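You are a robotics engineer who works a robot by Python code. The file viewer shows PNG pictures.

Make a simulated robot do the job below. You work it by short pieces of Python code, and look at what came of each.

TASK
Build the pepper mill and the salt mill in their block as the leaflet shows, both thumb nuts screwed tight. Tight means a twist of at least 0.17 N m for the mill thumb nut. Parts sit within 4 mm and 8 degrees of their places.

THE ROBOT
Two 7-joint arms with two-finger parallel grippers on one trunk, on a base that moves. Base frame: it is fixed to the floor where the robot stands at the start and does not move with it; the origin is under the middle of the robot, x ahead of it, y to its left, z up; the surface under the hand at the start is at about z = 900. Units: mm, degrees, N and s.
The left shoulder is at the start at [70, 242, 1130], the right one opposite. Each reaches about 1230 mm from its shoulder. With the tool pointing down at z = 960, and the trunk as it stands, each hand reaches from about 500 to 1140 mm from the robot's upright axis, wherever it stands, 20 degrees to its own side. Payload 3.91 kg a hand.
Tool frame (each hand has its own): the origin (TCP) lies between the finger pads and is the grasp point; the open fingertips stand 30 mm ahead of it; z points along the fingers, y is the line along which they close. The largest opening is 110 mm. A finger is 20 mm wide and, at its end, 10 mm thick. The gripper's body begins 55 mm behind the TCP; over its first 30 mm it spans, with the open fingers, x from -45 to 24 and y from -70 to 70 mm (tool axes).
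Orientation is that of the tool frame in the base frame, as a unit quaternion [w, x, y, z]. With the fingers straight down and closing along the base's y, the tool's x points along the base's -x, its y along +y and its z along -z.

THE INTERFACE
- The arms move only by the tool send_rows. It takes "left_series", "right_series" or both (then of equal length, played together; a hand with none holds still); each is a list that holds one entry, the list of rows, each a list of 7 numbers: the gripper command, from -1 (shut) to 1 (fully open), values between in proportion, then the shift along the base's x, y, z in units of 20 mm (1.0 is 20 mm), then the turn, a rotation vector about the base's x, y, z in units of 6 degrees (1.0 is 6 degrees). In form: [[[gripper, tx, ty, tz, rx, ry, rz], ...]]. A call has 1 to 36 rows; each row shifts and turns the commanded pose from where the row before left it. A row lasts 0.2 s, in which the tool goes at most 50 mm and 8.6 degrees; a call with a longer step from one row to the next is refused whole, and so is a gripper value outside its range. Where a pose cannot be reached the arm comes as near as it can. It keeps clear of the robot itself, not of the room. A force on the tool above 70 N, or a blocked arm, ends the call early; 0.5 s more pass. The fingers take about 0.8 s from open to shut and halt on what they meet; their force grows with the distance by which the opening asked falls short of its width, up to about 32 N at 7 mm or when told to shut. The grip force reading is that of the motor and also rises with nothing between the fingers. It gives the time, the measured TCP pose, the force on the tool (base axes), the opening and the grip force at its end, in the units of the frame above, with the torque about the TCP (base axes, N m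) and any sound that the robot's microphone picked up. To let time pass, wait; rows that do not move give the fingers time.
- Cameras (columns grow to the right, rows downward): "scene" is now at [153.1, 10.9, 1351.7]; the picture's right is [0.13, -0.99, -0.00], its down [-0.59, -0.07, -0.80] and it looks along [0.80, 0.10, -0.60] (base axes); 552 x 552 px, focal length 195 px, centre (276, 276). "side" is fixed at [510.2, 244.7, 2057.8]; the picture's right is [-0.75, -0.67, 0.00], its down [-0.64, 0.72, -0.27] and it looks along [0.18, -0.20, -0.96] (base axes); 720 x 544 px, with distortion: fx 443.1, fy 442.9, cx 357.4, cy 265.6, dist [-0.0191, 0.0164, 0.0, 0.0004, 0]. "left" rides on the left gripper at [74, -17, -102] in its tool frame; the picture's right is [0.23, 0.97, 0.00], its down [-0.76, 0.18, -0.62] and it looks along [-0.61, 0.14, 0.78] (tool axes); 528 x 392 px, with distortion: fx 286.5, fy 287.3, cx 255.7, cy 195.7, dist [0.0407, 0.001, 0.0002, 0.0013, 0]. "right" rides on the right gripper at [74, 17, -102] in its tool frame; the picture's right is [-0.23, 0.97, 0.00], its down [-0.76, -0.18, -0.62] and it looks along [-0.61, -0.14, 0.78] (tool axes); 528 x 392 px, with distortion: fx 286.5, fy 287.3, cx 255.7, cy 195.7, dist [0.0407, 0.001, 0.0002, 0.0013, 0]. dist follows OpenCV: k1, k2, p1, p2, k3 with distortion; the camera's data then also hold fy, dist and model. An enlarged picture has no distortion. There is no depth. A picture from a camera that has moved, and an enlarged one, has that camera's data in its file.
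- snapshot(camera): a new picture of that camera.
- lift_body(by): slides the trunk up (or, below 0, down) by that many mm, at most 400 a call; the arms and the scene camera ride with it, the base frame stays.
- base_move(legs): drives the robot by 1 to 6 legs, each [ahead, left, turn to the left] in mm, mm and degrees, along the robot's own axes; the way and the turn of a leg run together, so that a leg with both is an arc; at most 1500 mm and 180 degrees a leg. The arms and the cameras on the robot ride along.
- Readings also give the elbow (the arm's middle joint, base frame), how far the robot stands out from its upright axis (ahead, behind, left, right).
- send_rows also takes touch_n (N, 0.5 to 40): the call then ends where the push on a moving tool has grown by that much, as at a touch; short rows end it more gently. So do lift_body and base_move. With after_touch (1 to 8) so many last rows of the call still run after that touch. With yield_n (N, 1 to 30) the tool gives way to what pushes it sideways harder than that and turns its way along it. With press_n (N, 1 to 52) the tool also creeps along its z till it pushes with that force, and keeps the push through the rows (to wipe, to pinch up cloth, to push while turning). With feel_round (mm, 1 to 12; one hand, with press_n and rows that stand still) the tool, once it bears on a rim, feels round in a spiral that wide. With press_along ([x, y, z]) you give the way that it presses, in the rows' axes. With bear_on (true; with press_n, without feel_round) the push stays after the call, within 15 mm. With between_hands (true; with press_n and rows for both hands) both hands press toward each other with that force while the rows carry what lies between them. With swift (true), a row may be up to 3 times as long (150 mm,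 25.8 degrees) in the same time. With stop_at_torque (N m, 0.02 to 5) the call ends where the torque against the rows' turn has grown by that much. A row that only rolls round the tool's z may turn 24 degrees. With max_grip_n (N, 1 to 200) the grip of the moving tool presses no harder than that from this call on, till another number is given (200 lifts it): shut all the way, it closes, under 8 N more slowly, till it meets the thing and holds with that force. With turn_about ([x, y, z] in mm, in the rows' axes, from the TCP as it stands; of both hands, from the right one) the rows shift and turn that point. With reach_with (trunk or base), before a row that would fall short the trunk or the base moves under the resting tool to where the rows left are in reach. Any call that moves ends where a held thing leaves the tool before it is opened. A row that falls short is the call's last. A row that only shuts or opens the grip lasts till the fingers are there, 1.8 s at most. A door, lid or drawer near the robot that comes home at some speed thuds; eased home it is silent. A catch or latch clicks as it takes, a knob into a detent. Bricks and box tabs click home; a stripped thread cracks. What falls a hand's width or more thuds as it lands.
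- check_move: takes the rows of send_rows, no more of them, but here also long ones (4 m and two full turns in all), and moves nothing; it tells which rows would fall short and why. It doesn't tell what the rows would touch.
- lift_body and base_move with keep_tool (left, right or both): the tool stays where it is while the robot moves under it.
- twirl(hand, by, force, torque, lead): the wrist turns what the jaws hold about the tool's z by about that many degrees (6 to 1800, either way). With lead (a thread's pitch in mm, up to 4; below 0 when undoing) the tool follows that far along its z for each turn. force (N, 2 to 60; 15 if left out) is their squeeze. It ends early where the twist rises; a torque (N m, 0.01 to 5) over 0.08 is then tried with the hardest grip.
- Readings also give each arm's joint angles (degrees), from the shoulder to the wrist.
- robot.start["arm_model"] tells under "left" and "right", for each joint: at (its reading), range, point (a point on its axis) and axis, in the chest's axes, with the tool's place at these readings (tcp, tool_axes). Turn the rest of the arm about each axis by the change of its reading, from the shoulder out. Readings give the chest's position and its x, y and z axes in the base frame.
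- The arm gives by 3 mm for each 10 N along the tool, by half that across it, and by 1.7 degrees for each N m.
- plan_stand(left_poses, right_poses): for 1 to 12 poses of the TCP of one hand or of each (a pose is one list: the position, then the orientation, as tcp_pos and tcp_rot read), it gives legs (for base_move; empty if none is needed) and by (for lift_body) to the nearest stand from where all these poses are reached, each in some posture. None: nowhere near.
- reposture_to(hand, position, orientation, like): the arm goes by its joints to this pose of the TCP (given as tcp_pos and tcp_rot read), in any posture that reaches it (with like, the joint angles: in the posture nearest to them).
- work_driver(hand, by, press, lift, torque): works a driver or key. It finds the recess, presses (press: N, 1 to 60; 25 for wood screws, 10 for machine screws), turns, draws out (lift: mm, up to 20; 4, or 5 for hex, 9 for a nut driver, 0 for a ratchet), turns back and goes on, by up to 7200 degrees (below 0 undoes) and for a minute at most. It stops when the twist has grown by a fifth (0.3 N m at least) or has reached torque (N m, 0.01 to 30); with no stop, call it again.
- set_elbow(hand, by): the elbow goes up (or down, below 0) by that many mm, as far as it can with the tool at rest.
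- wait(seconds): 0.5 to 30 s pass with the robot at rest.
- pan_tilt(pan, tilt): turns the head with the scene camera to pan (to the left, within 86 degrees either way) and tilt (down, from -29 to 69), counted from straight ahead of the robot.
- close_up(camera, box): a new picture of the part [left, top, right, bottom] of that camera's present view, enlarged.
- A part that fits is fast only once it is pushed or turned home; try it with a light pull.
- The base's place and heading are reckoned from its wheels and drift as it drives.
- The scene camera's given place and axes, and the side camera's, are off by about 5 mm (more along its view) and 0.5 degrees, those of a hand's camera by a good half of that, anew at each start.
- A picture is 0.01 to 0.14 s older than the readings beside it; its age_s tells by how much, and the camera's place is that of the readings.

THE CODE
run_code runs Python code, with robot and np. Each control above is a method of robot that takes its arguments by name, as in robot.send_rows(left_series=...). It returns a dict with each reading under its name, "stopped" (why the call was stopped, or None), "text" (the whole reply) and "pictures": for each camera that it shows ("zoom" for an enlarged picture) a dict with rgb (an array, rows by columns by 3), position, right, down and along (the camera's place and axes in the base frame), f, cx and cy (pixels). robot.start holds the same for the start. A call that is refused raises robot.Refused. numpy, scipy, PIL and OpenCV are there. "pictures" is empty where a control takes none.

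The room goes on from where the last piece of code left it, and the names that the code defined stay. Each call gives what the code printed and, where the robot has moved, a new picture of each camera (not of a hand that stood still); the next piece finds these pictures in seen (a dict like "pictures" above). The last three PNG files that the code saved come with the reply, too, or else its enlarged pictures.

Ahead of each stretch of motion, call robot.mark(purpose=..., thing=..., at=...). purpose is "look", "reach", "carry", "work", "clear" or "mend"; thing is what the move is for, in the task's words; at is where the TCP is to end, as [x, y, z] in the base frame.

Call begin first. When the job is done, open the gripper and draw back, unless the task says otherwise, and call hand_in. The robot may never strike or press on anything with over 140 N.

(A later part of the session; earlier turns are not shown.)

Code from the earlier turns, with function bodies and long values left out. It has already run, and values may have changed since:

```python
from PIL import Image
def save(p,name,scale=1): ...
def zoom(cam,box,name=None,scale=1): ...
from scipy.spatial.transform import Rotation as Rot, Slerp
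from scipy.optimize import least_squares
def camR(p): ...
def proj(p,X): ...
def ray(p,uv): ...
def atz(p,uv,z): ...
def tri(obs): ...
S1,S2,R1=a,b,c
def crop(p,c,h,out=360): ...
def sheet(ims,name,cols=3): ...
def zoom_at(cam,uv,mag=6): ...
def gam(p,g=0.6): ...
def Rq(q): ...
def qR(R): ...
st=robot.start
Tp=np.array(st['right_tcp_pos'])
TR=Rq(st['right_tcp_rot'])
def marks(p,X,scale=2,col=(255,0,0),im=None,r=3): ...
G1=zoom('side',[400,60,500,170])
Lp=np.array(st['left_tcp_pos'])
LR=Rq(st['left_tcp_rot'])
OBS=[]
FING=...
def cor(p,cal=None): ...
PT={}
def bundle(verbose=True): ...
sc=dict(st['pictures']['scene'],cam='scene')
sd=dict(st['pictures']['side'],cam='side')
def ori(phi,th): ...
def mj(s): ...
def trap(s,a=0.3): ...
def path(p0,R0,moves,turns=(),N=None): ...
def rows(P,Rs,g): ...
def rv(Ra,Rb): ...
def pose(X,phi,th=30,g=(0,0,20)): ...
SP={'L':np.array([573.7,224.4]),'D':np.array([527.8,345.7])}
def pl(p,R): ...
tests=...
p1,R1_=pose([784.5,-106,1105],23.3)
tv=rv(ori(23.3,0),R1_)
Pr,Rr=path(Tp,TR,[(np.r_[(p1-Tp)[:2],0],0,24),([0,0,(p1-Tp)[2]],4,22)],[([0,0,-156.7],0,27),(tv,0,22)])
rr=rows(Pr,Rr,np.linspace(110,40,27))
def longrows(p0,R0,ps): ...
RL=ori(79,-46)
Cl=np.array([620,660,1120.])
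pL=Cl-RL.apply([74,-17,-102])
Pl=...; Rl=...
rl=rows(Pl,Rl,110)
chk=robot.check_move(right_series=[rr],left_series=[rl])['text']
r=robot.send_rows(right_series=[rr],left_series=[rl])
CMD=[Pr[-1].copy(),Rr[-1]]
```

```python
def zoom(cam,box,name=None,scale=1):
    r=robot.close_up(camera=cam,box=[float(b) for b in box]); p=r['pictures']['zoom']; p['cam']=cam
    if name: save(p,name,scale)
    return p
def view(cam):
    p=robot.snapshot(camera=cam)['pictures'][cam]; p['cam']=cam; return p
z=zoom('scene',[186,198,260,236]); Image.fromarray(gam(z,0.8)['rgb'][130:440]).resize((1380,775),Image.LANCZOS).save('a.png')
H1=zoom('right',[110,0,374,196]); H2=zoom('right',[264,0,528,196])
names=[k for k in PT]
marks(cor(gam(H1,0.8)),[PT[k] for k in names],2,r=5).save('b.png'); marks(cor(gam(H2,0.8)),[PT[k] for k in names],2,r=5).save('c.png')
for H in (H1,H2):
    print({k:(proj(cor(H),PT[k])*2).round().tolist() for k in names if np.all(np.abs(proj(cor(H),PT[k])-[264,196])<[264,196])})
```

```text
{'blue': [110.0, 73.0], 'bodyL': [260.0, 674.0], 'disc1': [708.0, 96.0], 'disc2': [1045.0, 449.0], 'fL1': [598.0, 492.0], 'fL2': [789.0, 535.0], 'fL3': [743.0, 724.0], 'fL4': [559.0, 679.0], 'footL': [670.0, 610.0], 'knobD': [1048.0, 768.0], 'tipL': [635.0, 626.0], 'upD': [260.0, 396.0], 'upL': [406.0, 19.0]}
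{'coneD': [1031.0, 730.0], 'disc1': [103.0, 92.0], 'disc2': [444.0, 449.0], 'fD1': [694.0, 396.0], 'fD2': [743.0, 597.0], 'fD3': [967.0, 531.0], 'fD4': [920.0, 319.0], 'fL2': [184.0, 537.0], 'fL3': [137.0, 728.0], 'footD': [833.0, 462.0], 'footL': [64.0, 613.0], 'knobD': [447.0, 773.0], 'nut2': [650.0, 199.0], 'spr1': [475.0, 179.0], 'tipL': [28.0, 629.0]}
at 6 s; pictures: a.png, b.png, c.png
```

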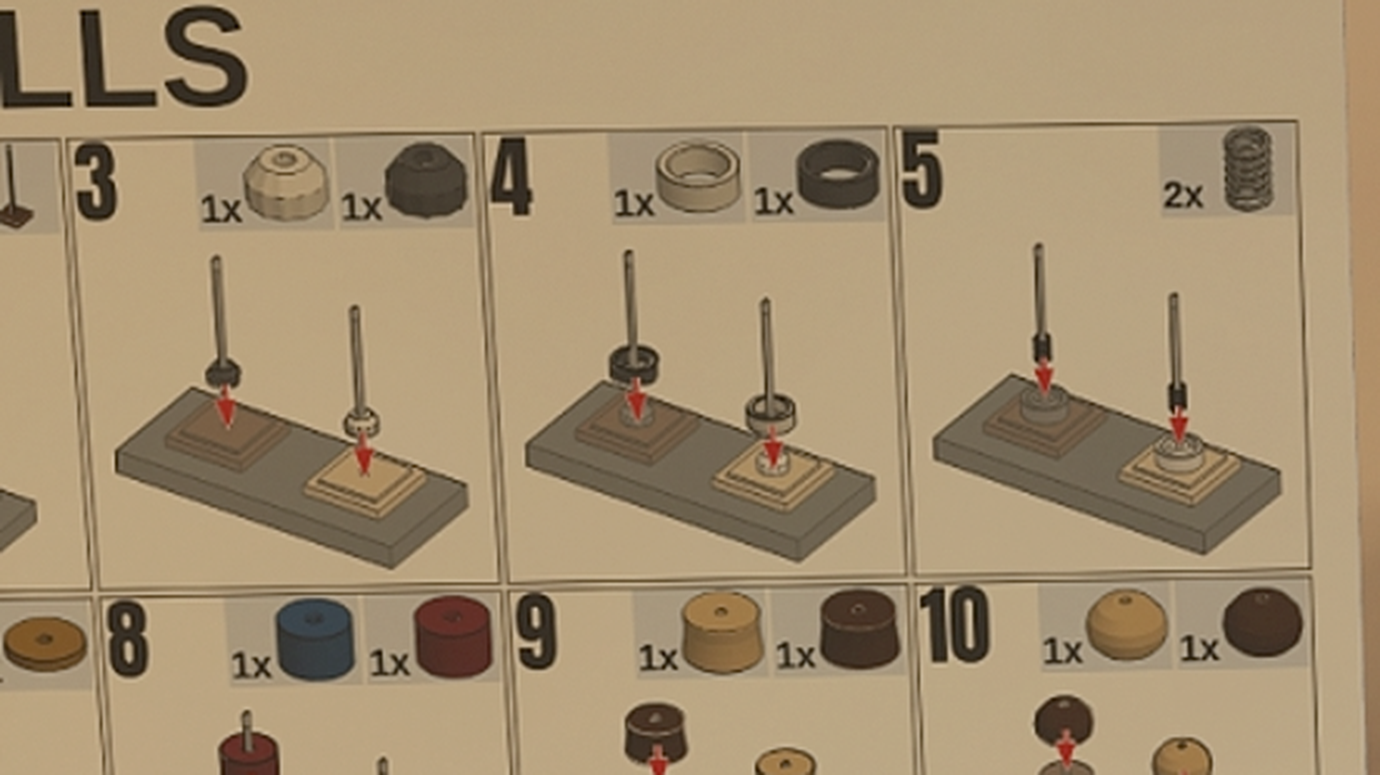

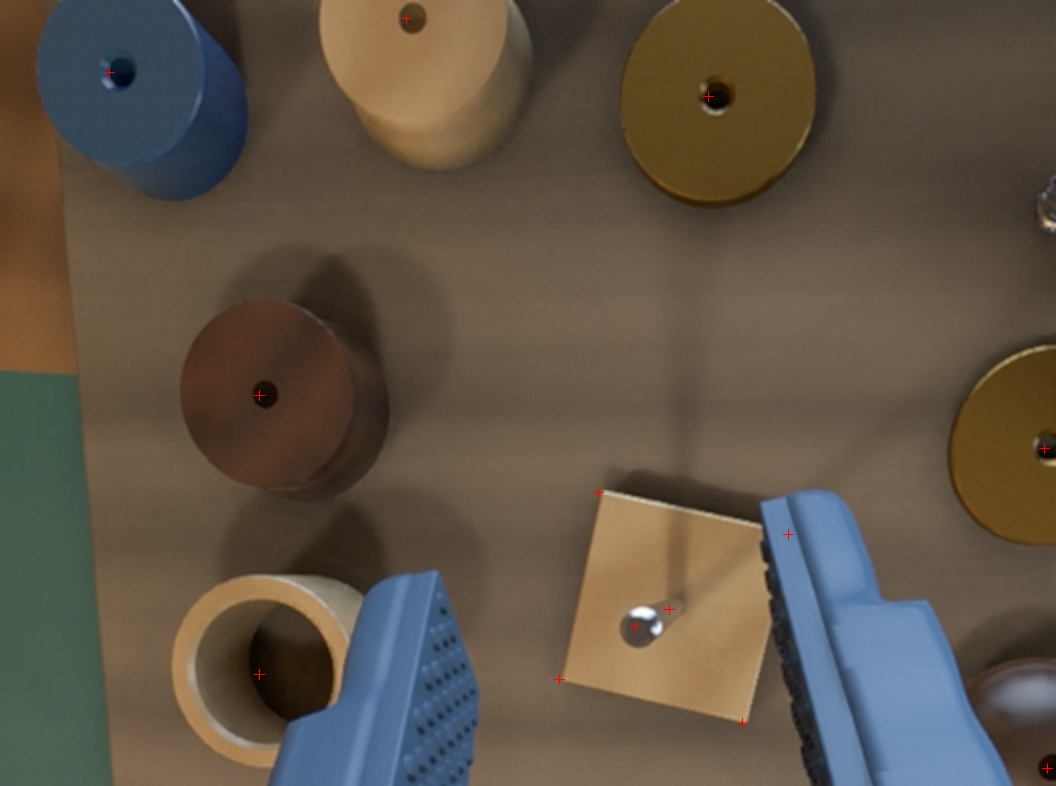

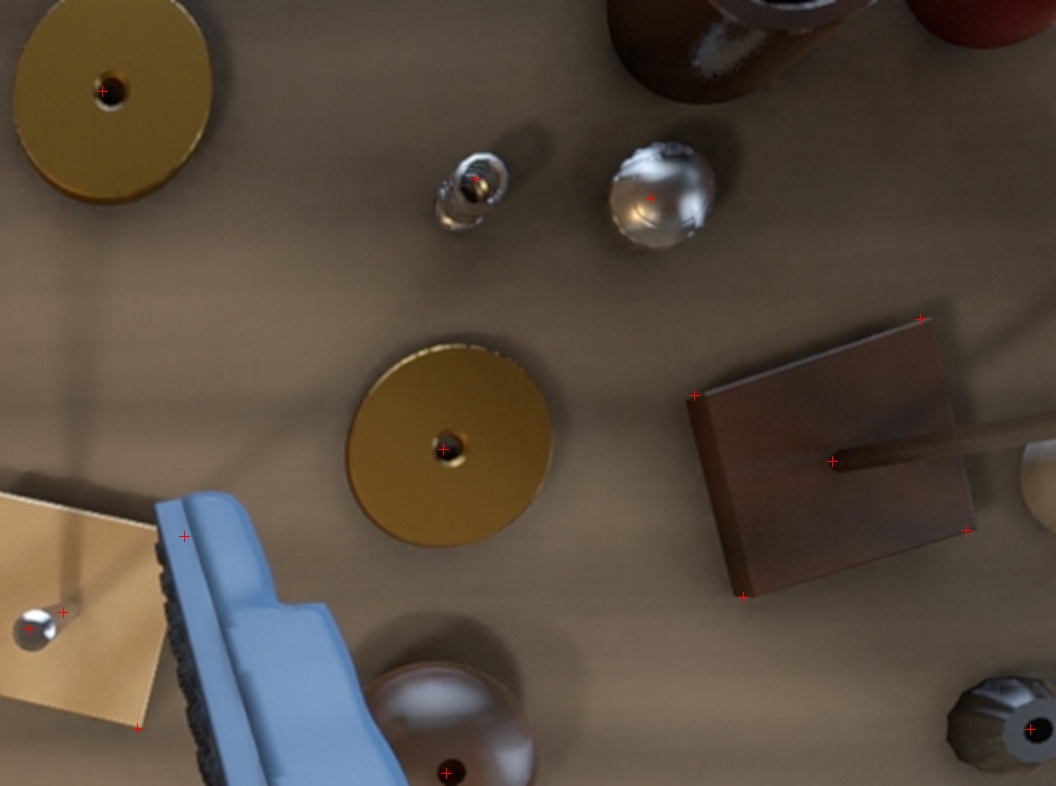

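```python
def add(p,s,d,sig=1.0):
    for k,uv in d.items(): OBS.append((k,p,np.array(uv,float)/s,sig))
OBS=[o for o in OBS if o[0]!='trayB' and not(o[0]=='fL2' and o[1] is R1)]
add(H1,2,{'blue':(118,71),'upL':(412,18),'disc1':(717,95),'upD':(265,394),'fL1':(602,490),'fL4':(562,680),'fL3':(747,724),'tipL':(637,628)})
add(H2,2,{'disc2':(450,448),'spr1':(483,178),'fD1':(704,393),'fD4':(932,318),'fD3':(977,529),'fD2':(754,596),'knobD':(451,772),'coneD':(1038,730)})
add(H2,2,{'nut2':(662,196)},2)
def tcp(r,h='right'): return np.array(r[h+'_tcp_pos']),Rq(r[h+'_tcp_rot'])
P_,R_=tcp(r)
FING+=[(P_,R_,(1,-1,39.7),H1,np.array((438,571))/2),(P_,R_,(-1,-1,39.7),H1,np.array((480,690))/2),(P_,R_,(1,1,39.7),H1,np.array((760,503))/2)]
bundle(False)
print({k:v.round(1).tolist() for k,v in PT.items()})
K1=zoom('left',[150,0,326,131]); marks(cor(gam(K1,0.6)),[PT[k] for k in PT],2,r=5).save('a.png')
print({k:(proj(cor(K1),PT[k])*2).round().tolist() for k in PT if k[0] in 'spb' and len(k)==2})
H3=zoom_at('right',(277,152),5); marks(cor(gam(H3,0.9)),[PT[k] for k in PT],2,r=5).save('b.png')
# precise tool pose from the picture's own camera pose
Mc=(R_.inv()*Rot.from_matrix(camR(H1))); print(Mc.as_matrix(), R_.inv().apply(H1['position']-P_))
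print((TR.inv()*Rot.from_matrix(camR(R1))).as_matrix(), TR.inv().apply(R1['position']-Tp))
```

```text
cost 37.295326165368905 n 307 w 9.48640656832928
{'scene': array([-0.83, -1.23, -7.06, -0.45,  0.09,  0.4 ]), 'side': array([ 0.95, -0.78, -1.01,  0.34,  0.13, -0.18]), 'right': array([-2.55, -2.15,  0.46, -0.42, -0.11, -0.17]), 'left': array([-1.36, -0.51,  5.75,  0.17, -0.11, -0.03])}
fing [[-0.5, 0.4], [-0.1, -2.2], [-0.8, -1.4], [0.8, 0.4], [-2.3, -0.4], [-0.3, 0.2], [4.1, -0.5], [1.0, 0.1], [-0.3, -1.0], [-3.4, 0.4], [0.6, 0.0], [-0.2, 1.2], [-0.1, -0.7], [-0.2, -0.4], [2.8, 1.4], [2.5, 1.7], [-3.2, 3.0]]
{'bA': [548.0, 422.2, 919.5], 'bB': [640.2, 181.6, 918.2], 'bC': [539.0, 142.0, 917.2], 'bD': [446.9, 383.8, 919.9], 'blue': [889.7, 64.3, 937.1], 'bodyD': [966.4, -229.9, 946.4], 'bodyL': [745.3, -2.5, 946.6], 'coneD': [806.4, -354.7, 921.9], 'coneL': [695.0, -262.8, 922.2], 'disc1': [917.4, -87.8, 915.1], 'disc2': [846.8, -195.5, 915.7], 'fD1': [871.2, -252.0, 918.5], 'fD2': [824.9, -278.8, 919.2], 'fD3': [851.5, -324.8, 920.2], 'fD4': [897.5, -297.3, 921.1], 'fL1': [811.9, -79.9, 918.7], 'fL2': [810.9, -133.6, 919.8], 'fL3': [757.2, -133.7, 919.2], 'fL4': [757.9, -79.4, 918.9], 'footD': [861.4, -288.6, 919.7], 'footL': [784.5, -106.7, 919.1], 'knobD': [765.6, -211.2, 941.7], 'knobL': [740.2, -349.2, 942.1], 'nut1': [664.8, -2.1, 917.2], 'nut2': [915.3, -228.6, 916.5], 'pA': [548.2, 391.9, 928.3], 'pB': [573.9, 325.9, 927.4], 'pC': [507.8, 300.2, 929.1], 'pD': [482.5, 365.9, 929.7], 'red': [986.4, -291.5, 937.5], 'ringD': [688.9, -133.6, 920.3], 'ringL': [874.5, -355.5, 921.5], 'sA': [594.6, 270.5, 928.6], 'sB': [619.8, 204.4, 928.2], 'sC': [553.1, 178.9, 928.8], 'sD': [528.2, 244.7, 929.2], 'spr1': [908.6, -183.2, 926.4], 'spr2': [978.8, -350.9, 926.8], 'tipD':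 [862.2, -288.7, 1070.6], 'tipL': [784.9, -106.3, 1071.9], 'trayA': [602.8, 34.3, 906.9], 'trayB': [708.9, -421.2, 923.0], 'trayC': [1040.3, -355.4, 904.8], 'upD': [817.6, 12.5, 937.2], 'upL': [914.3, -10.8, 937.1]}
{'bA': [450.0, -34.0], 'bB': [884.0, 684.0], 'bC': [547.0, 685.0], 'bD': [-88.0, 75.0], 'pA': [467.0, 161.0], 'pB': [633.0, 399.0], 'pC': [340.0, 431.0], 'pD': [132.0, 221.0], 'sA': [727.0, 548.0], 'sB': [813.0, 675.0], 'sC': [578.0, 680.0], 'sD': [463.0, 562.0]}
[[-0.23 -0.76 -0.61]
 [ 0.97 -0.18 -0.14]
 [ 0.   -0.62  0.78]] [  73.67   16.44 -102.65]
[[-0.23 -0.76 -0.61]
 [ 0.97 -0.18 -0.14]
 [-0.   -0.62  0.78]] [  72.97   16.45 -101.65]
at 6 s; pictures: a.png, b.png
```

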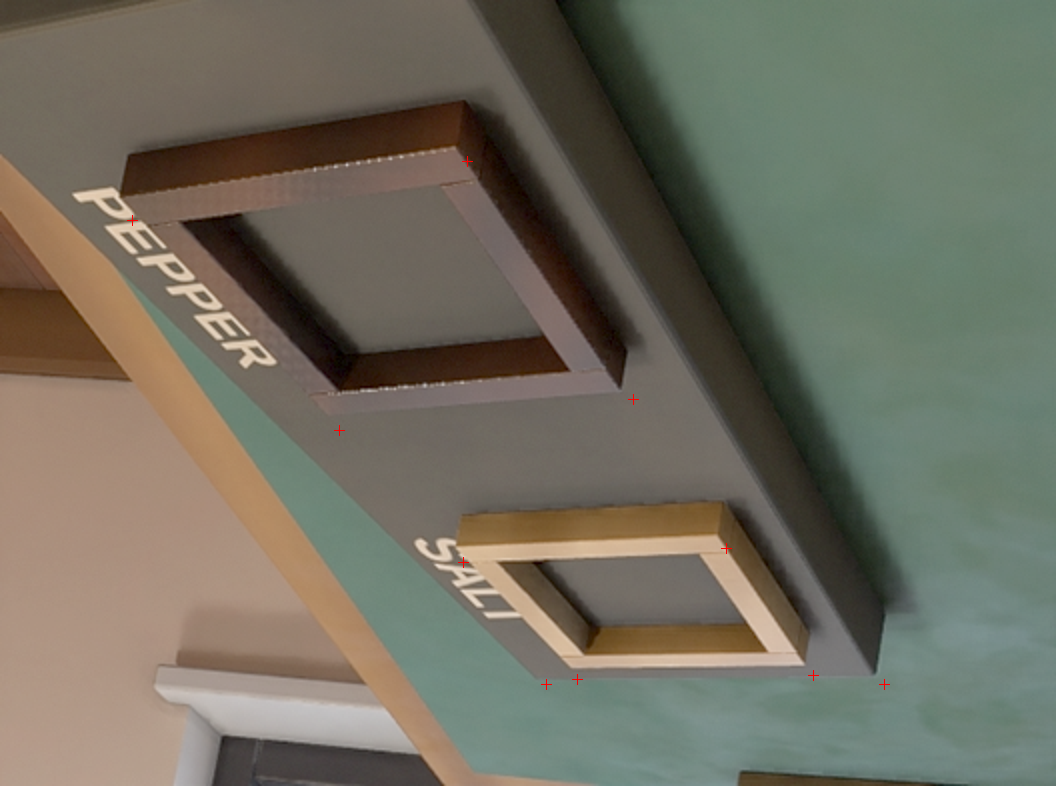

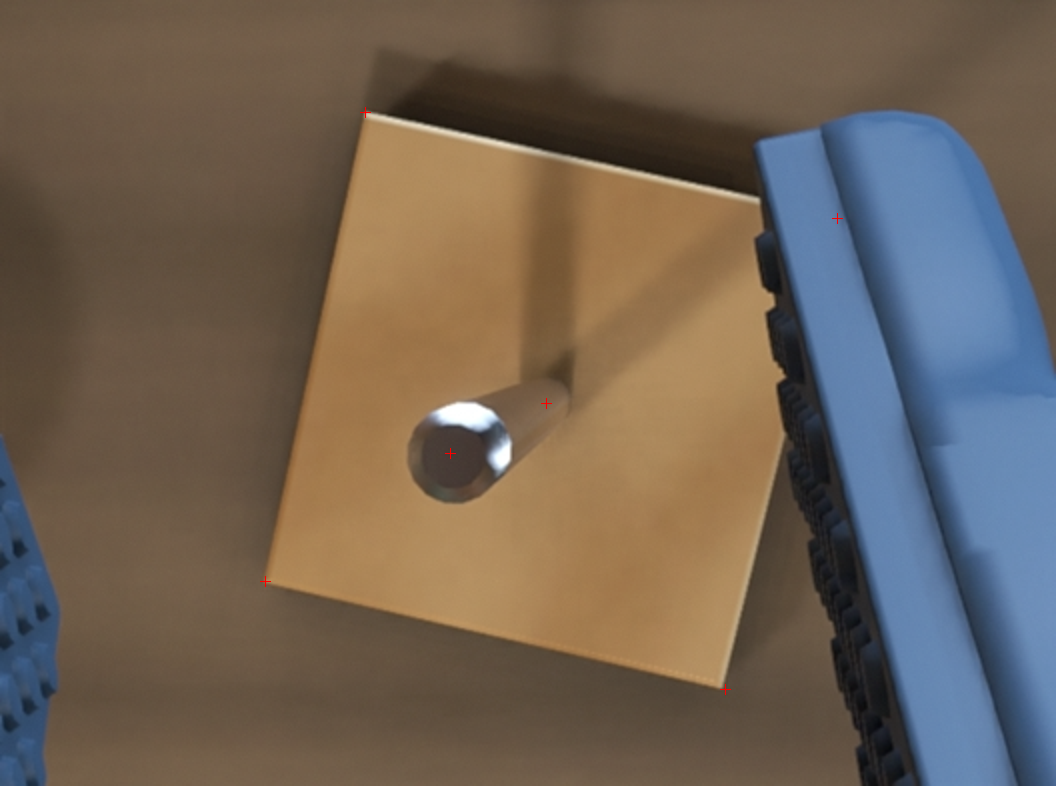

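```python
print(r['pictures'].keys())
for p in [r['pictures'].get('right'),seen.get('right'),H1,H3,view('right')]:
    if p is not None: print(p['position'],p['along']*100,p['right']*100)
w=robot.wait(seconds=0.5); print(w['right_tcp_pos'],w['right_tcp_rot'],r['right_tcp_pos'],r['right_tcp_rot'], w['right_joint angles'])
p=view('right'); print(p['position'],p['along']*100)
s=robot.snapshot(camera='right'); print(s.keys(),s['text'])
add(K1,2,{'pA':(457,147),'pB':(621,391),'pC':(327,416),'pD':(121,198),'sA':(720,533),'sB':(804,664),'sC':(572,668),'sD':(457,546),'bB':(876,673),'bC':(540,678)})
add(H3,2,{'fL1':(365,112),'fL4':(266,582),'fL3':(723,688),'tipL':(453,454)},1.5)
bundle(False)
```

```text
dict_keys([])
[ 792.8 -119.7 1248.6] [-18.1    7.6  -98.05] [ 20.12 -97.31 -11.26]
[ 792.8 -119.7 1248.6] [-18.1    7.6  -98.05] [ 20.12 -97.31 -11.26]
[ 792.8 -119.7 1248.6] [-18.1    7.6  -98.05] [ 20.12 -97.31 -11.26]
[ 792.8 -119.7 1248.6] [-18.1    7.6  -98.05] [ 20.12 -97.31 -11.26]
[774.7, -109.7, 1122.6] [-0.051, 0.947, 0.194, 0.252] [774.5, -109.8, 1122.9] [-0.051, 0.947, 0.194, 0.252] [98.2, 44.8, -81.5, 113.3, -100.9, 79.7, 46.7]
[ 793.1 -119.4 1248.3] [-18.15   7.58 -98.05]
dict_keys(['stopped', 'text', 'taken', 'pictures']) taken
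cost 45.3507760639831 n 335 w 9.485877980757138
{'scene': array([-0.56, -1.31, -8.62, -0.52,  0.03,  0.38]), 'side': array([ 0.41, -1.06, -3.42,  0.29,  0.14, -0.22]), 'right': array([-2.44, -2.1 ,  0.49, -0.4 , -0.15, -0.2 ]), 'left': array([-1.88, -1.07,  5.33, -0.11,  0.06,  0.22])}
fing [[-0.6, 0.3], [-0.1, -2.3], [-0.7, -1.3], [1.0, 0.6], [-2.8, -0.6], [-0.6, -0.0], [3.9, -0.7], [2.9, -0.5], [1.6, -1.6], [-2.1, -0.2], [0.6, 0.6], [-0.1, 1.6], [-0.7, -1.6], [-0.6, -1.4], [2.7, 1.4], [2.5, 1.7], [-3.2, 3.1]]
at 7 s; pictures: scene, side
```

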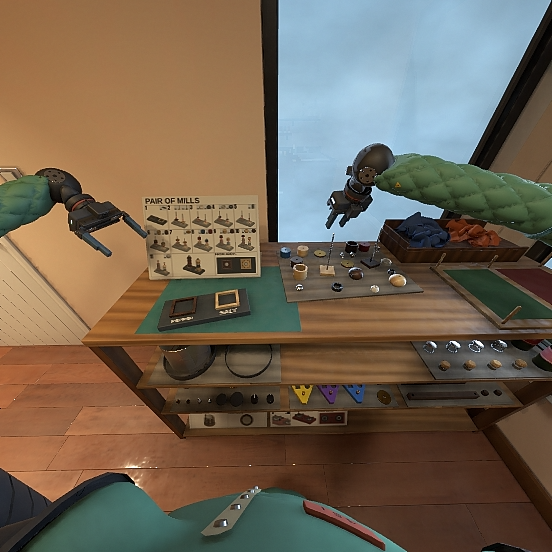

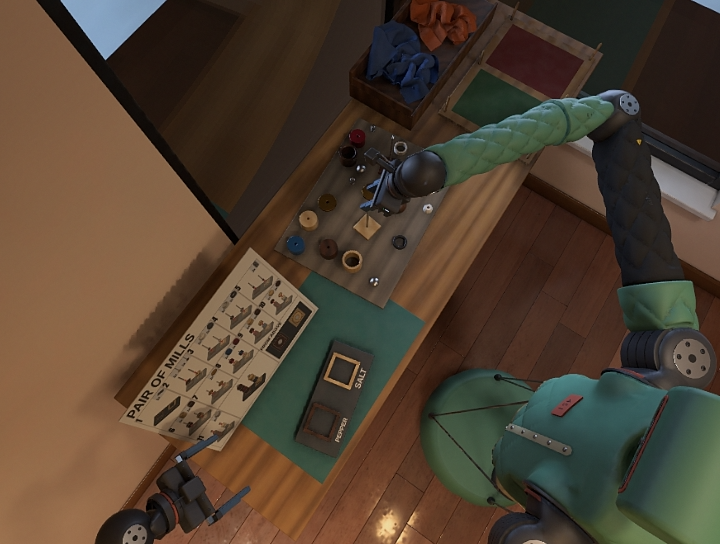

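```python
MP=np.array([73.7,17.0,-102.0]); MR=Rot.from_matrix(np.array([(TR.inv()*Rot.from_matrix(camR(R1))).as_quat(),Mc.as_quat()]).mean(0).tolist() and Rot.concatenate([TR.inv()*Rot.from_matrix(camR(R1)),Mc]).mean().as_matrix())
def toolpose(p):
    R=Rot.from_matrix(camR(p))*MR.inv(); return np.array(p['position'])-R.apply(MP),R
LOG=[]; GRIP=[40.]
def send(moves,turns=(),g=None,N=None,quiet=False,**kw):
    P,Rs=path(CMD[0],CMD[1],moves,turns,N)
    if g is None: g=GRIP[0]
    rr=rows(P,Rs,g); GRIP[0]=float(g[-1] if np.ndim(g) else g)
    r=robot.send_rows(right_series=[rr],**kw)
    if r['stopped']: CMD[0],CMD[1]=tcp(r)
    else: CMD[0],CMD[1]=P[-1],Rs[-1]
    report(r,quiet); return r
def report(r,quiet=False):
    global last,cur
    last=r; cur=view('right'); tp,tr=toolpose(cur); P,R=tcp(r); LOG.append((CMD[0].copy(),CMD[1],P,R,tp,tr))
    extra=[l for l in r['text'].split('\n') if not any(l.startswith(k) for k in('clock','left_','right_','left j','right j','trunk t','robot x','stands','chest','head'))]
    print('t',r['clock'],'stop',r['stopped'],'tcp',P,'F',r['right_wrist_force'],'open',r['right_opening'],'gf',r['right_gripper_force'],extra)
    if not quiet: print('   read-cmd',P-CMD[0],rv(CMD[1],R),'cam-cmd',tp-CMD[0],rv(CMD[1],tr),'elbow',r['right_elbow'],'j',r['right_joint angles'])
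def shut(force=200):
    r=robot.send_rows(right_series=[[[-1,0,0,0,0,0,0]]],max_grip_n=force); GRIP[0]=0.; report(r); return r
def yaw_of(c):
    c=np.array(c)[:,:2]; a=[np.arctan2(*(c[(i+1)%len(c)]-c[i])[::-1]) for i in range(len(c))]
    return np.degrees(np.angle(np.mean(np.exp(4j*np.array(a)))))/4
for s_,n in(('L','s'),('D','p')):
    c=[PT[n+k] for k in 'ABCD']; SP[s_]=np.mean(c,0)[:2]; print(np.mean(c,0),yaw_of(c))
yB=np.degrees(np.arctan2(*(SP['D']-SP['L'])[::-1]))-90; yL=yaw_of([PT['fL%d'%i] for i in(1,2,3,4)]); yD=yaw_of([PT['fD%d'%i] for i in(1,2,3,4)]); print(yB,yL,yD,PT['footL'],PT['tipL'])
X=np.r_[(PT['footL'][:2]+PT['tipL'][:2])/2,985]
pg,Rg=pose(X,23.3)
tp,tr=toolpose(view('right'))
robot.mark(purpose='reach',thing='salt mill foot with shaft',at=pg.tolist())
send([((pg-tp)*[1,1,0],0,4),((pg-tp)*[0,0,1],0,9)],[(rv(tr,Rg),0,5)],g=np.linspace(40,22,9))
shut()
E0=zoom('right',[190,90,366,221],'a.png',2)
```

```text
[573.37 225.64 927.46] 20.820958197346172
[527.25 347.3  927.73] 20.826081864835785
20.76347066477942 -0.5168245618486046 30.26722440187604 [ 784.61 -106.51  918.12] [ 784.89 -106.37 1071.41]
t 9.1 stop None tcp [ 775.8 -111.3 1001.7] F [0.2, -0.7, -0.5] open 21.7 gf 0.0 []
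   read-cmd [-0.69 -0.1   0.18] [-0.29  0.4  -0.35] cam-cmd [-1.26 -0.78  0.13] [-0.37  0.16 -0.14] elbow [469.7, -607.7, 1139.8] j [91.1, 46.0, -86.2, 115.7, -110.0, 73.2, 49.2]
t 9.9 stop None tcp [ 774.3 -110.5 1002.4] F [-0.2, -0.4, -0.4] open 5.3 gf 32.2 []
   read-cmd [-2.19  0.7   0.88] [ 0.2   0.24 -0.22] cam-cmd [-0.31 -0.12 -0.03] [ 0.02  0.37 -0.17] elbow [471.6, -605.3, 1135.2] j [90.9, 46.1, -86.1, 115.6, -109.8, 72.9, 49.2]
at 10 s; pictures: scene, right, side, a.png
```

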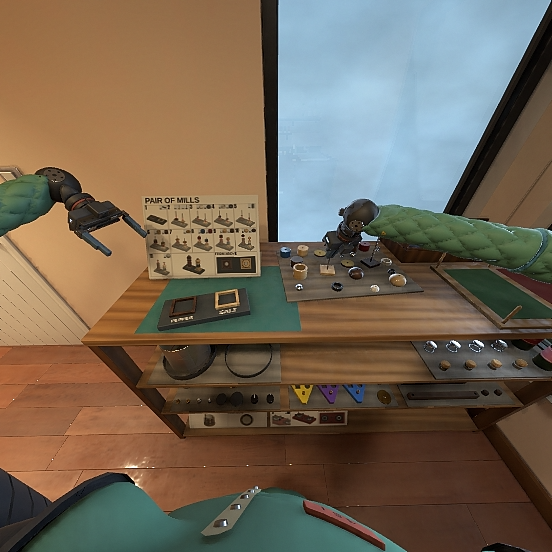

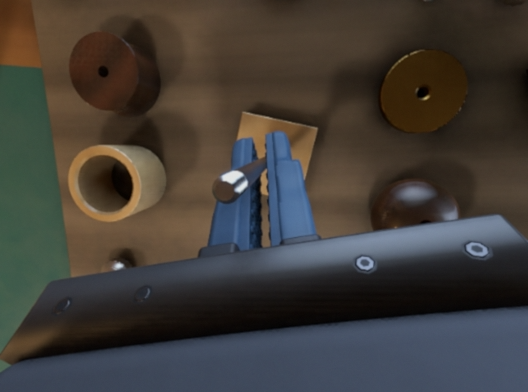

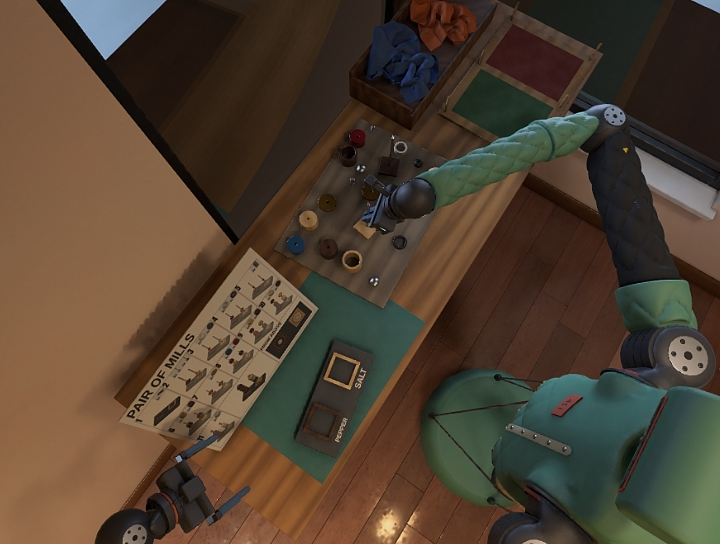

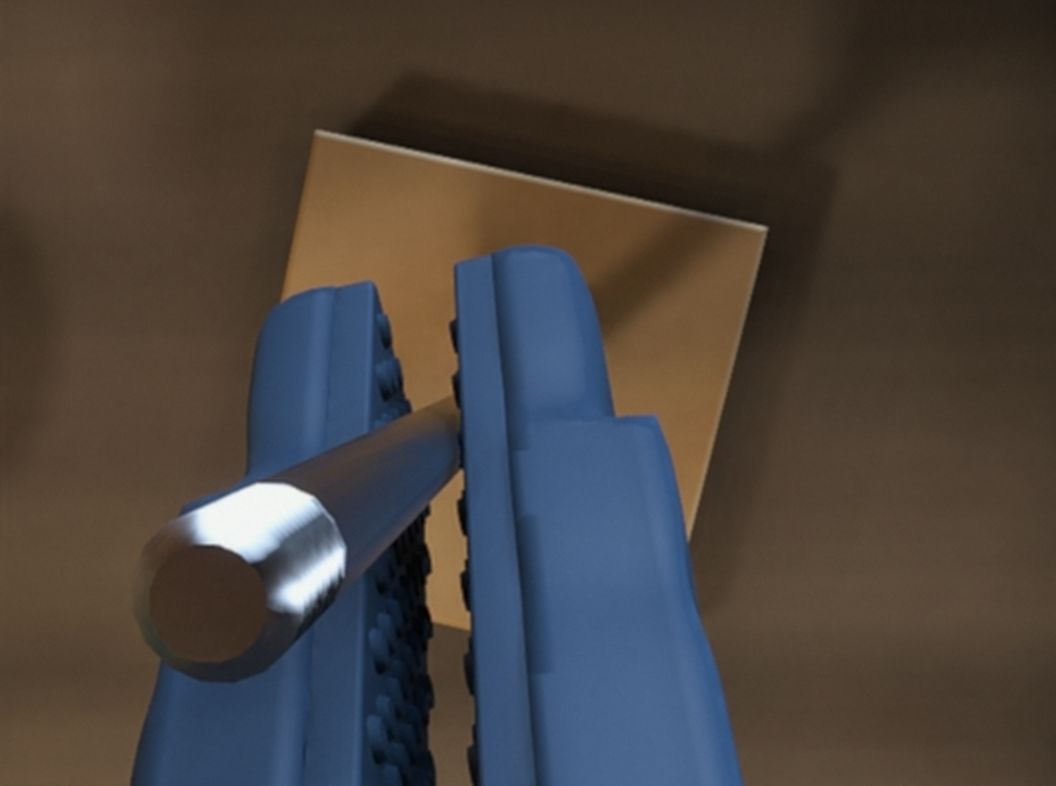

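```python
c1=atz(cor(E0),np.array((316,129))/2,918.3); c2=atz(cor(E0),np.array((768,228))/2,918.3); tpL=atz(cor(E0),np.array((207,604))/2,1071)
e=(c1-c2); print(c1,c2,np.linalg.norm(e),np.degrees(np.arctan2(e[1],e[0]))-90,tpL)
n=np.array([e[1],-e[0],0])/np.linalg.norm(e); cen=(c1+c2)/2-n*27; print(cen)
tp,tr=toolpose(E0)
dyaw=yB-(np.degrees(np.arctan2(e[1],e[0]))-90)
Rz=Rot.from_euler('z',dyaw,degrees=True)
off=cen-CMD[0]
goal=np.r_[SP['L'],927.5+8+12]-Rz.apply(off); d=goal-CMD[0]; print(goal,d)
PICS=[]
_rep=report
def report(r,quiet=False):
    _rep(r,quiet); PICS.append(cur)
robot.mark(purpose='carry',thing='salt mill foot with shaft',at=goal.tolist())
send([([0,0,70],0,6),(d*[1,1,0],4,17),([0,0,d[2]-70],15,8)],[([0,0,dyaw],5,15)])
E1=zoom('right',[190,80,366,211],'a.png',2)
def lview(X,mag=4,name='b.png',scale=1.5,g=0.6):
    v=view('left'); p=zoom_at('left',proj(cor(v),X),mag)
    if name: Image.fromarray(gam(p,g)['rgb'][::-1,::-1]).resize((int(528*scale),int(393*scale)),Image.BICUBIC).save(name)
    return p
K2=lview([*SP['L'],945],5,scale=2)
```

```text
[812.87 -80.36 918.3 ] [ 812.29 -134.31  918.3 ] 53.95612475536365 -0.6220782179146624 [ 785.28 -108.45 1071.  ]
[ 785.58 -107.04  918.3 ]
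[ 566.42  218.46 1030.72] [-210.07  329.66   29.2 ]
t 14.9 stop None tcp [ 564.3  218.3 1030.3] F [-0.9, 0.6, 0.0] open 5.2 gf 32.1 []
   read-cmd [-2.12 -0.16 -0.42] [0.12 0.33 0.02] cam-cmd [-1.21 -1.01  0.74] [ 0.03  0.26 -0.06] elbow [599.9, -339.8, 1178.7] j [94.6, 14.5, -85.9, 121.5, -110.8, 78.2, 64.9]
at 15 s; pictures: scene, right, side, a.png, b.png
```

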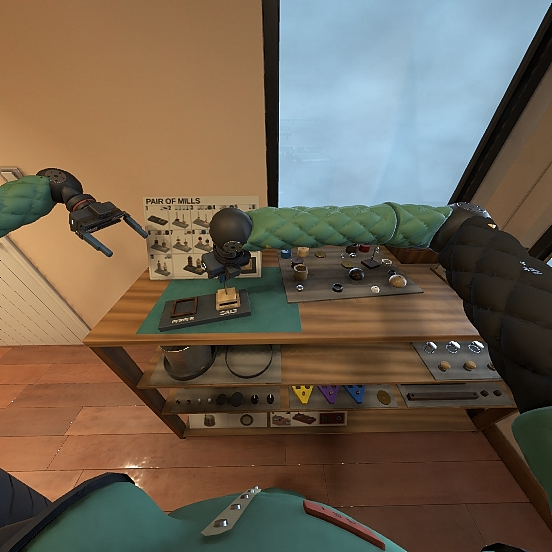

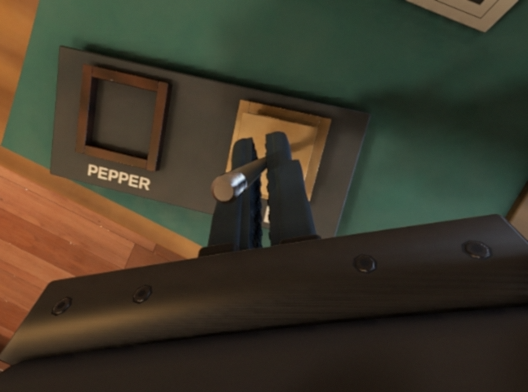

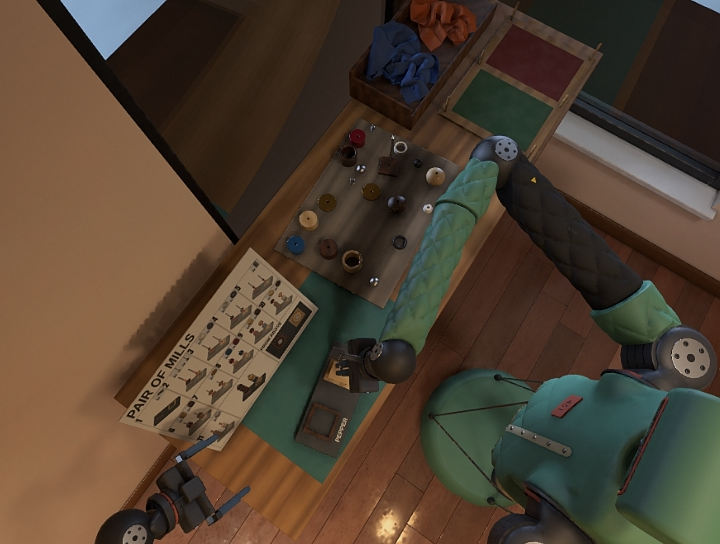

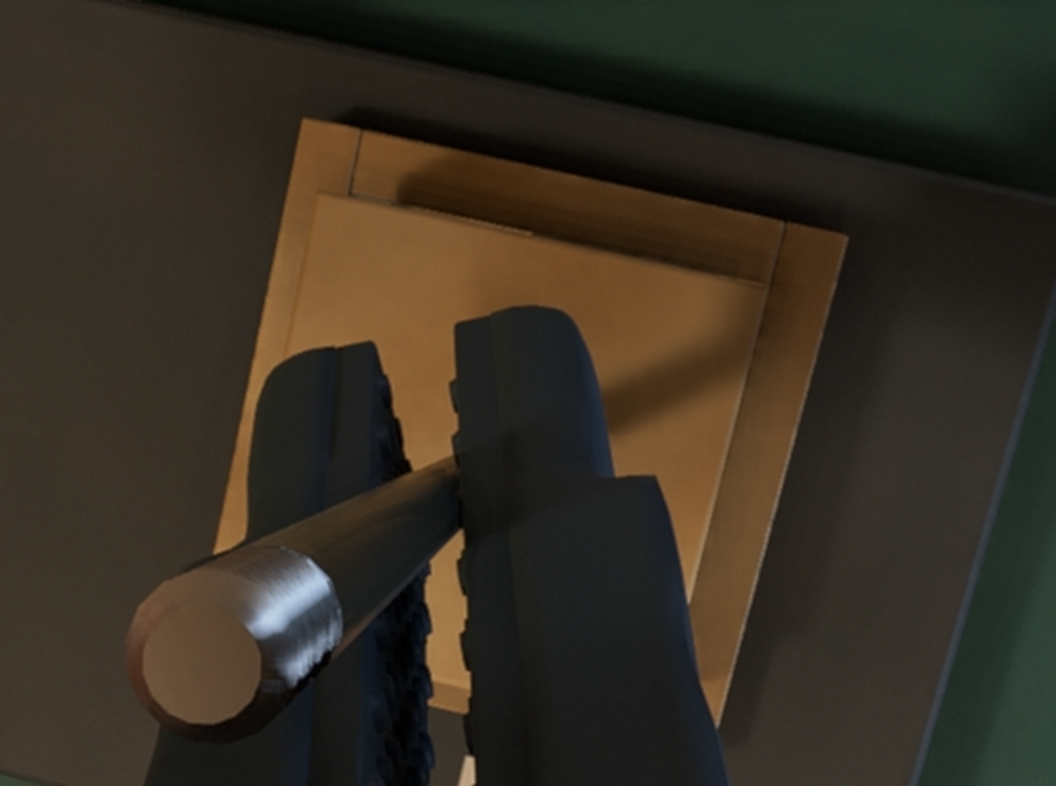

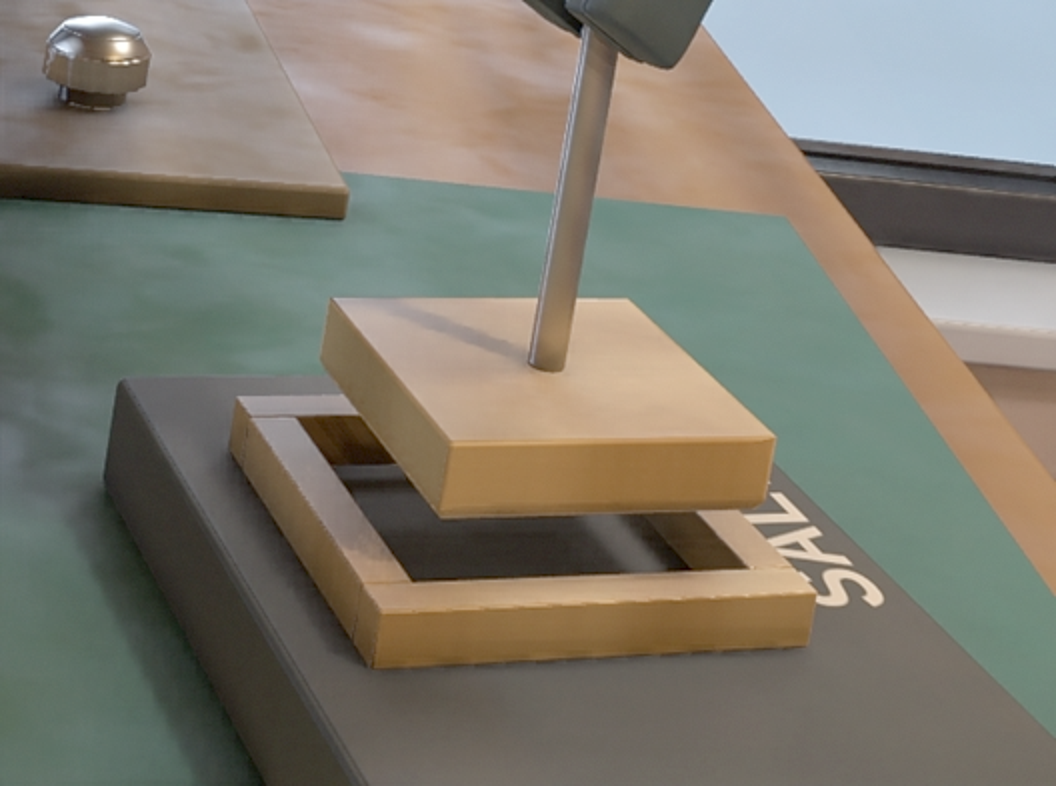

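```python
def fl(uv,s=2): return np.array([528-uv[0]/s,393-uv[1]/s])
def sq(x,h,k):  # corner k of a square (cx,cy,z,yaw); k: A(+,+) B(+,-) C(-,-) D(-,+)
    sx,sy={'A':(1,1),'B':(1,-1),'C':(-1,-1),'D':(-1,1)}[k]; a=np.radians(x[3])
    return np.array([x[0]+h*(sx*np.cos(a)-sy*np.sin(a)),x[1]+h*(sx*np.sin(a)+sy*np.cos(a)),x[2]])
def fitsq(ob,h,x0,zsig=1.0):
    f=lambda x:np.concatenate([proj(cor(p),sq(x,h,k))-uv for p,k,uv in ob]+[[(x[2]-x0[2])/zsig]])
    s=least_squares(f,x0); return s.x,s.fun
fo=[(E1,'A',np.array((317,191))/2),(E1,'B',np.array((767,287))/2)]; fr=[(E1,'A',np.array((303,117))/2),(E1,'B',np.array((849,237))/2)]
fo2=[(K2,'B',fl((330,297))),(K2,'C',fl((627,298))),(K2,'D',fl((776,437))),(K2,'A',fl((452,442)))]; fr2=[(K2,'B',fl((238,396))),(K2,'A',fl((382,614))),(K2,'D',fl((817,591)))]
for A,B in((fo,fr),(fo2,fr2),(fo+fo2,fr+fr2)):
    a,ra=fitsq(A,27,[*SP['L'],947.5,yB],0.5); b,rb=fitsq(B,35.5,[*SP['L'],927.5,yB],0.5); print(a,ra,'\n',b,rb,'\n need',b-a)
print('tip',atz(cor(E1),np.array((201,664))/2,1100.5))
print(np.linalg.norm(atz(cor(K2),fl((412,582)),927.5)-atz(cor(K2),fl((750,568)),927.5)),np.linalg.norm(atz(cor(K2),fl((382,614)),927.5)-atz(cor(K2),fl((817,591)),927.5)),np.linalg.norm(atz(cor(K2),fl((452,442)),947.5)-atz(cor(K2),fl((776,437)),947.5)))
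```

```text
[572.58 225.01 947.44  21.17] [-0.21 -0.04  0.2   0.05 -0.12] 
 [574.21 224.74 927.56  20.66] [ 0.19  0.04 -0.18 -0.05  0.12] 
 need [  1.63  -0.27 -19.88  -0.51]
[570.55 218.74 947.58  21.26] [-0.41 -0.32 -0.2   0.41  0.37  0.62  0.2  -0.75  0.17] 
 [572.29 221.35 927.43  20.82] [ 0.51 -1.06  0.1   1.33 -0.59 -0.36 -0.13] 
 need [  1.74   2.62 -20.15  -0.44]
[571.79 224.81 949.79  21.1 ] [-2.81  2.06 -0.08  3.04  2.91 -0.07  0.87  0.48  0.91 -0.33  3.48 -1.59  4.58] 
 [573.36 224.56 928.82  20.79] [-2.24  2.82 -1.2   2.45  3.75 -0.5   3.39  1.09  0.71 -0.57  2.63] 
 need [  1.56  -0.25 -20.97  -0.31]
tip [ 572.27  223.5  1100.5 ]
55.7959853990371 71.13762968518901 53.67886359166272
at 15 s; pictures: none, as the robot has not moved
```

```python
robot.mark(purpose='carry',thing='salt mill foot with shaft',at=(CMD[0]+[1.6,-0.3,-18.5]).tolist())
z0=CMD[0][2]
r=send([([1.6,-0.3,0],0,2),([0,0,-13],0,6),([0,0,-9],4,9)],[([0,0,-0.4],0,2)],touch_n=3)
print(z0-CMD[0][2])
K2=lview([*SP['L'],945],5,scale=1.5)
```

```text
t 17.5 stop stopped in row 10 (right hand): the force on the tool changed by as much as was asked; the commanded pose now lies on the row's line, as far along as the tool got tcp [ 566.1  217.8 1013.5] F [0.2, 0.1, 0.1] open 5.2 gf 32.2 ["stopped in row 10 (right hand): the force on the tool changed by as much as was asked; the commanded pose now lies on the row's line, as far along as the tool got"]
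   read-cmd [0. 0. 0.] [0. 0. 0.] cam-cmd [ 1.63 -0.87 -0.02] [ 0.06 -0.01  0.18] elbow [602.4, -345.3, 1168.9] j [93.8, 14.6, -87.3, 121.6, -112.4, 77.5, 65.7]
17.219106387091415
at 17 s; pictures: scene, right, side, b.png
```

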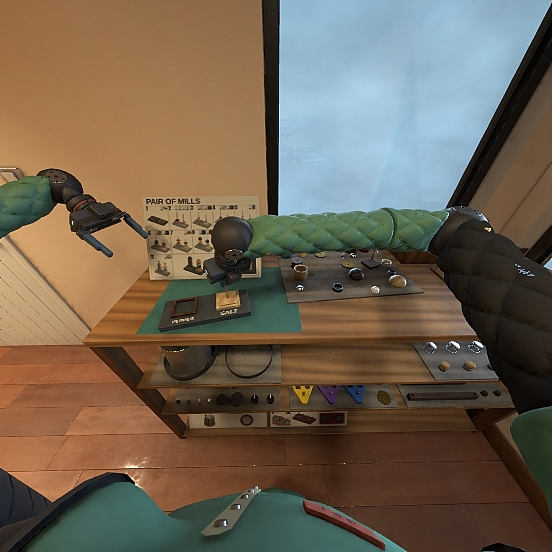

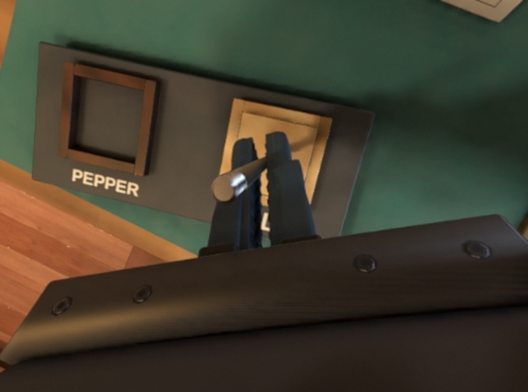

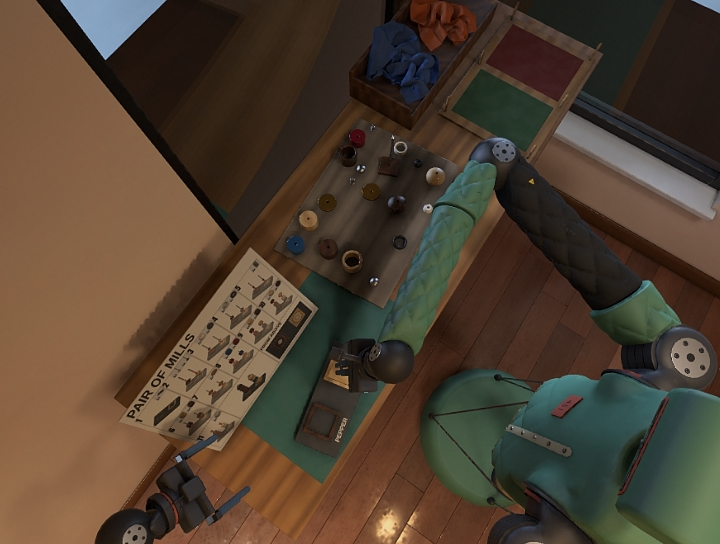

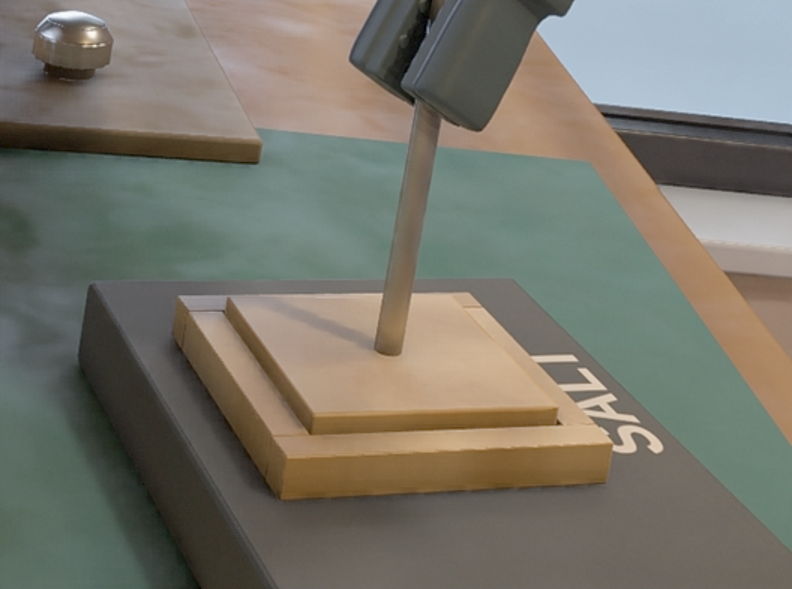

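```python
CMD[0]=np.array([568.02,218.16,1013.3]); CMD[1]=Rot.from_euler('z',-0.4,degrees=True)*LOG[-2][1]
import re
def send(moves,turns=(),g=None,N=None,quiet=False,**kw):
    P,Rs=path(CMD[0],CMD[1],moves,turns,N)
    if g is None: g=GRIP[0]
    rr=rows(P,Rs,g); GRIP[0]=float(g[-1] if np.ndim(g) else g)
    r=robot.send_rows(right_series=[rr],**kw)
    if r['stopped']:
        m=np.array(r['right_tcp_pos'])-bias()[0]
        ts=np.linspace(0,len(P)-1,400); Q=np.array([np.interp(ts,np.arange(len(P)),P[:,i]) for i in range(3)]).T
        i=np.argmin(np.linalg.norm(Q-m,axis=1)); CMD[0]=Q[i]; CMD[1]=Rs[int(round(ts[i]))]
        if np.ndim(g): GRIP[0]=float(g[min(int(ts[i]),len(g)-1)])
    else: CMD[0],CMD[1]=P[-1],Rs[-1]
    report(r,quiet); return r
del LOG[-1]
def bias(n=6):
    L=LOG[-n:]
    return np.mean([(l[2]+l[4])/2-l[0] for l in L],0),np.mean([(rv(l[1],l[3])+rv(l[1],l[5]))/2 for l in L],0)
def cbias(n=6):
    L=LOG[-n:]
    return np.mean([l[4]-l[0] for l in L],0),np.mean([rv(l[1],l[5]) for l in L],0)
def cmd_for(p,R):
    b,br=cbias(); return np.array(p)-b,Rot.from_rotvec(-np.radians(br))*R
def ramp(a,b,n,s,e): return np.interp(np.arange(1,n+1),[s,e],[a,b])
print(bias(),cbias())
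robot.mark(purpose='clear',thing='salt mill foot with shaft',at=(CMD[0]+[0,0,112]).tolist())
send([([0,0,112],2,8)],g=26)
TIP={}
TIP['L']=zoom_at('right',proj(cor(cur),[*SP['L'],1082.5]),6); TIP['L']['cmd']=(CMD[0].copy(),CMD[1]); save(TIP['L'],'a.png',1)
X=np.r_[(PT['footD'][:2]+PT['tipD'][:2])/2,985]
pg,Rg=cmd_for(*pose(X,45+yD-yB)); d=pg-CMD[0]
robot.mark(purpose='reach',thing='pepper mill foot with shaft',at=pg.tolist())
send([(d*[1,1,0],0,20),(d*[0,0,1],18,9)],[(rv(CMD[1],Rg),0,18)],g=26)
E0=zoom('right',[190,80,366,211]); marks(cor(gam(E0)),[PT[k] for k in('fD1','fD2','fD3','fD4','tipD','footD')],2,r=6).save('b.png')
print(toolpose(cur)[1].inv().apply(PT['tipD']-toolpose(cur)[0]))
```

```text
(array([-1.3 , -0.25,  0.25]), array([-0.05,  0.29, -0.15])) (array([-0.93, -0.64,  0.28]), array([-0.11,  0.26, -0.13]))
t 20.1 stop None tcp [ 567.1  218.7 1124.8] F [-0.9, 0.6, -0.7] open 26.2 gf 0.0 []
   read-cmd [-0.92  0.54 -0.5 ] [-0.01  0.47 -0.22] cam-cmd [-0.71 -1.02 -0.51] [-0.2   0.36 -0.18] elbow [596.1, -339.1, 1235.8] j [100.2, 14.3, -79.9, 118.9, -101.9, 81.5, 62.6]
t 25.8 stop None tcp [ 855.1 -296.  1002.9] F [0.2, -0.3, -0.1] open 26.2 gf 0.0 []
   read-cmd [-2.1   0.24  0.66] [-0.04  0.29  0.25] cam-cmd [-1.68 -2.25  0.36] [0.05 0.24 0.22] elbow [394.8, -674.3, 1099.8] j [83.2, 56.7, -76.3, 98.6, -85.5, 68.9, -14.3]
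[ 44.24   0.1  -52.34]
at 26 s; pictures: scene, right, side, a.png, b.png
```

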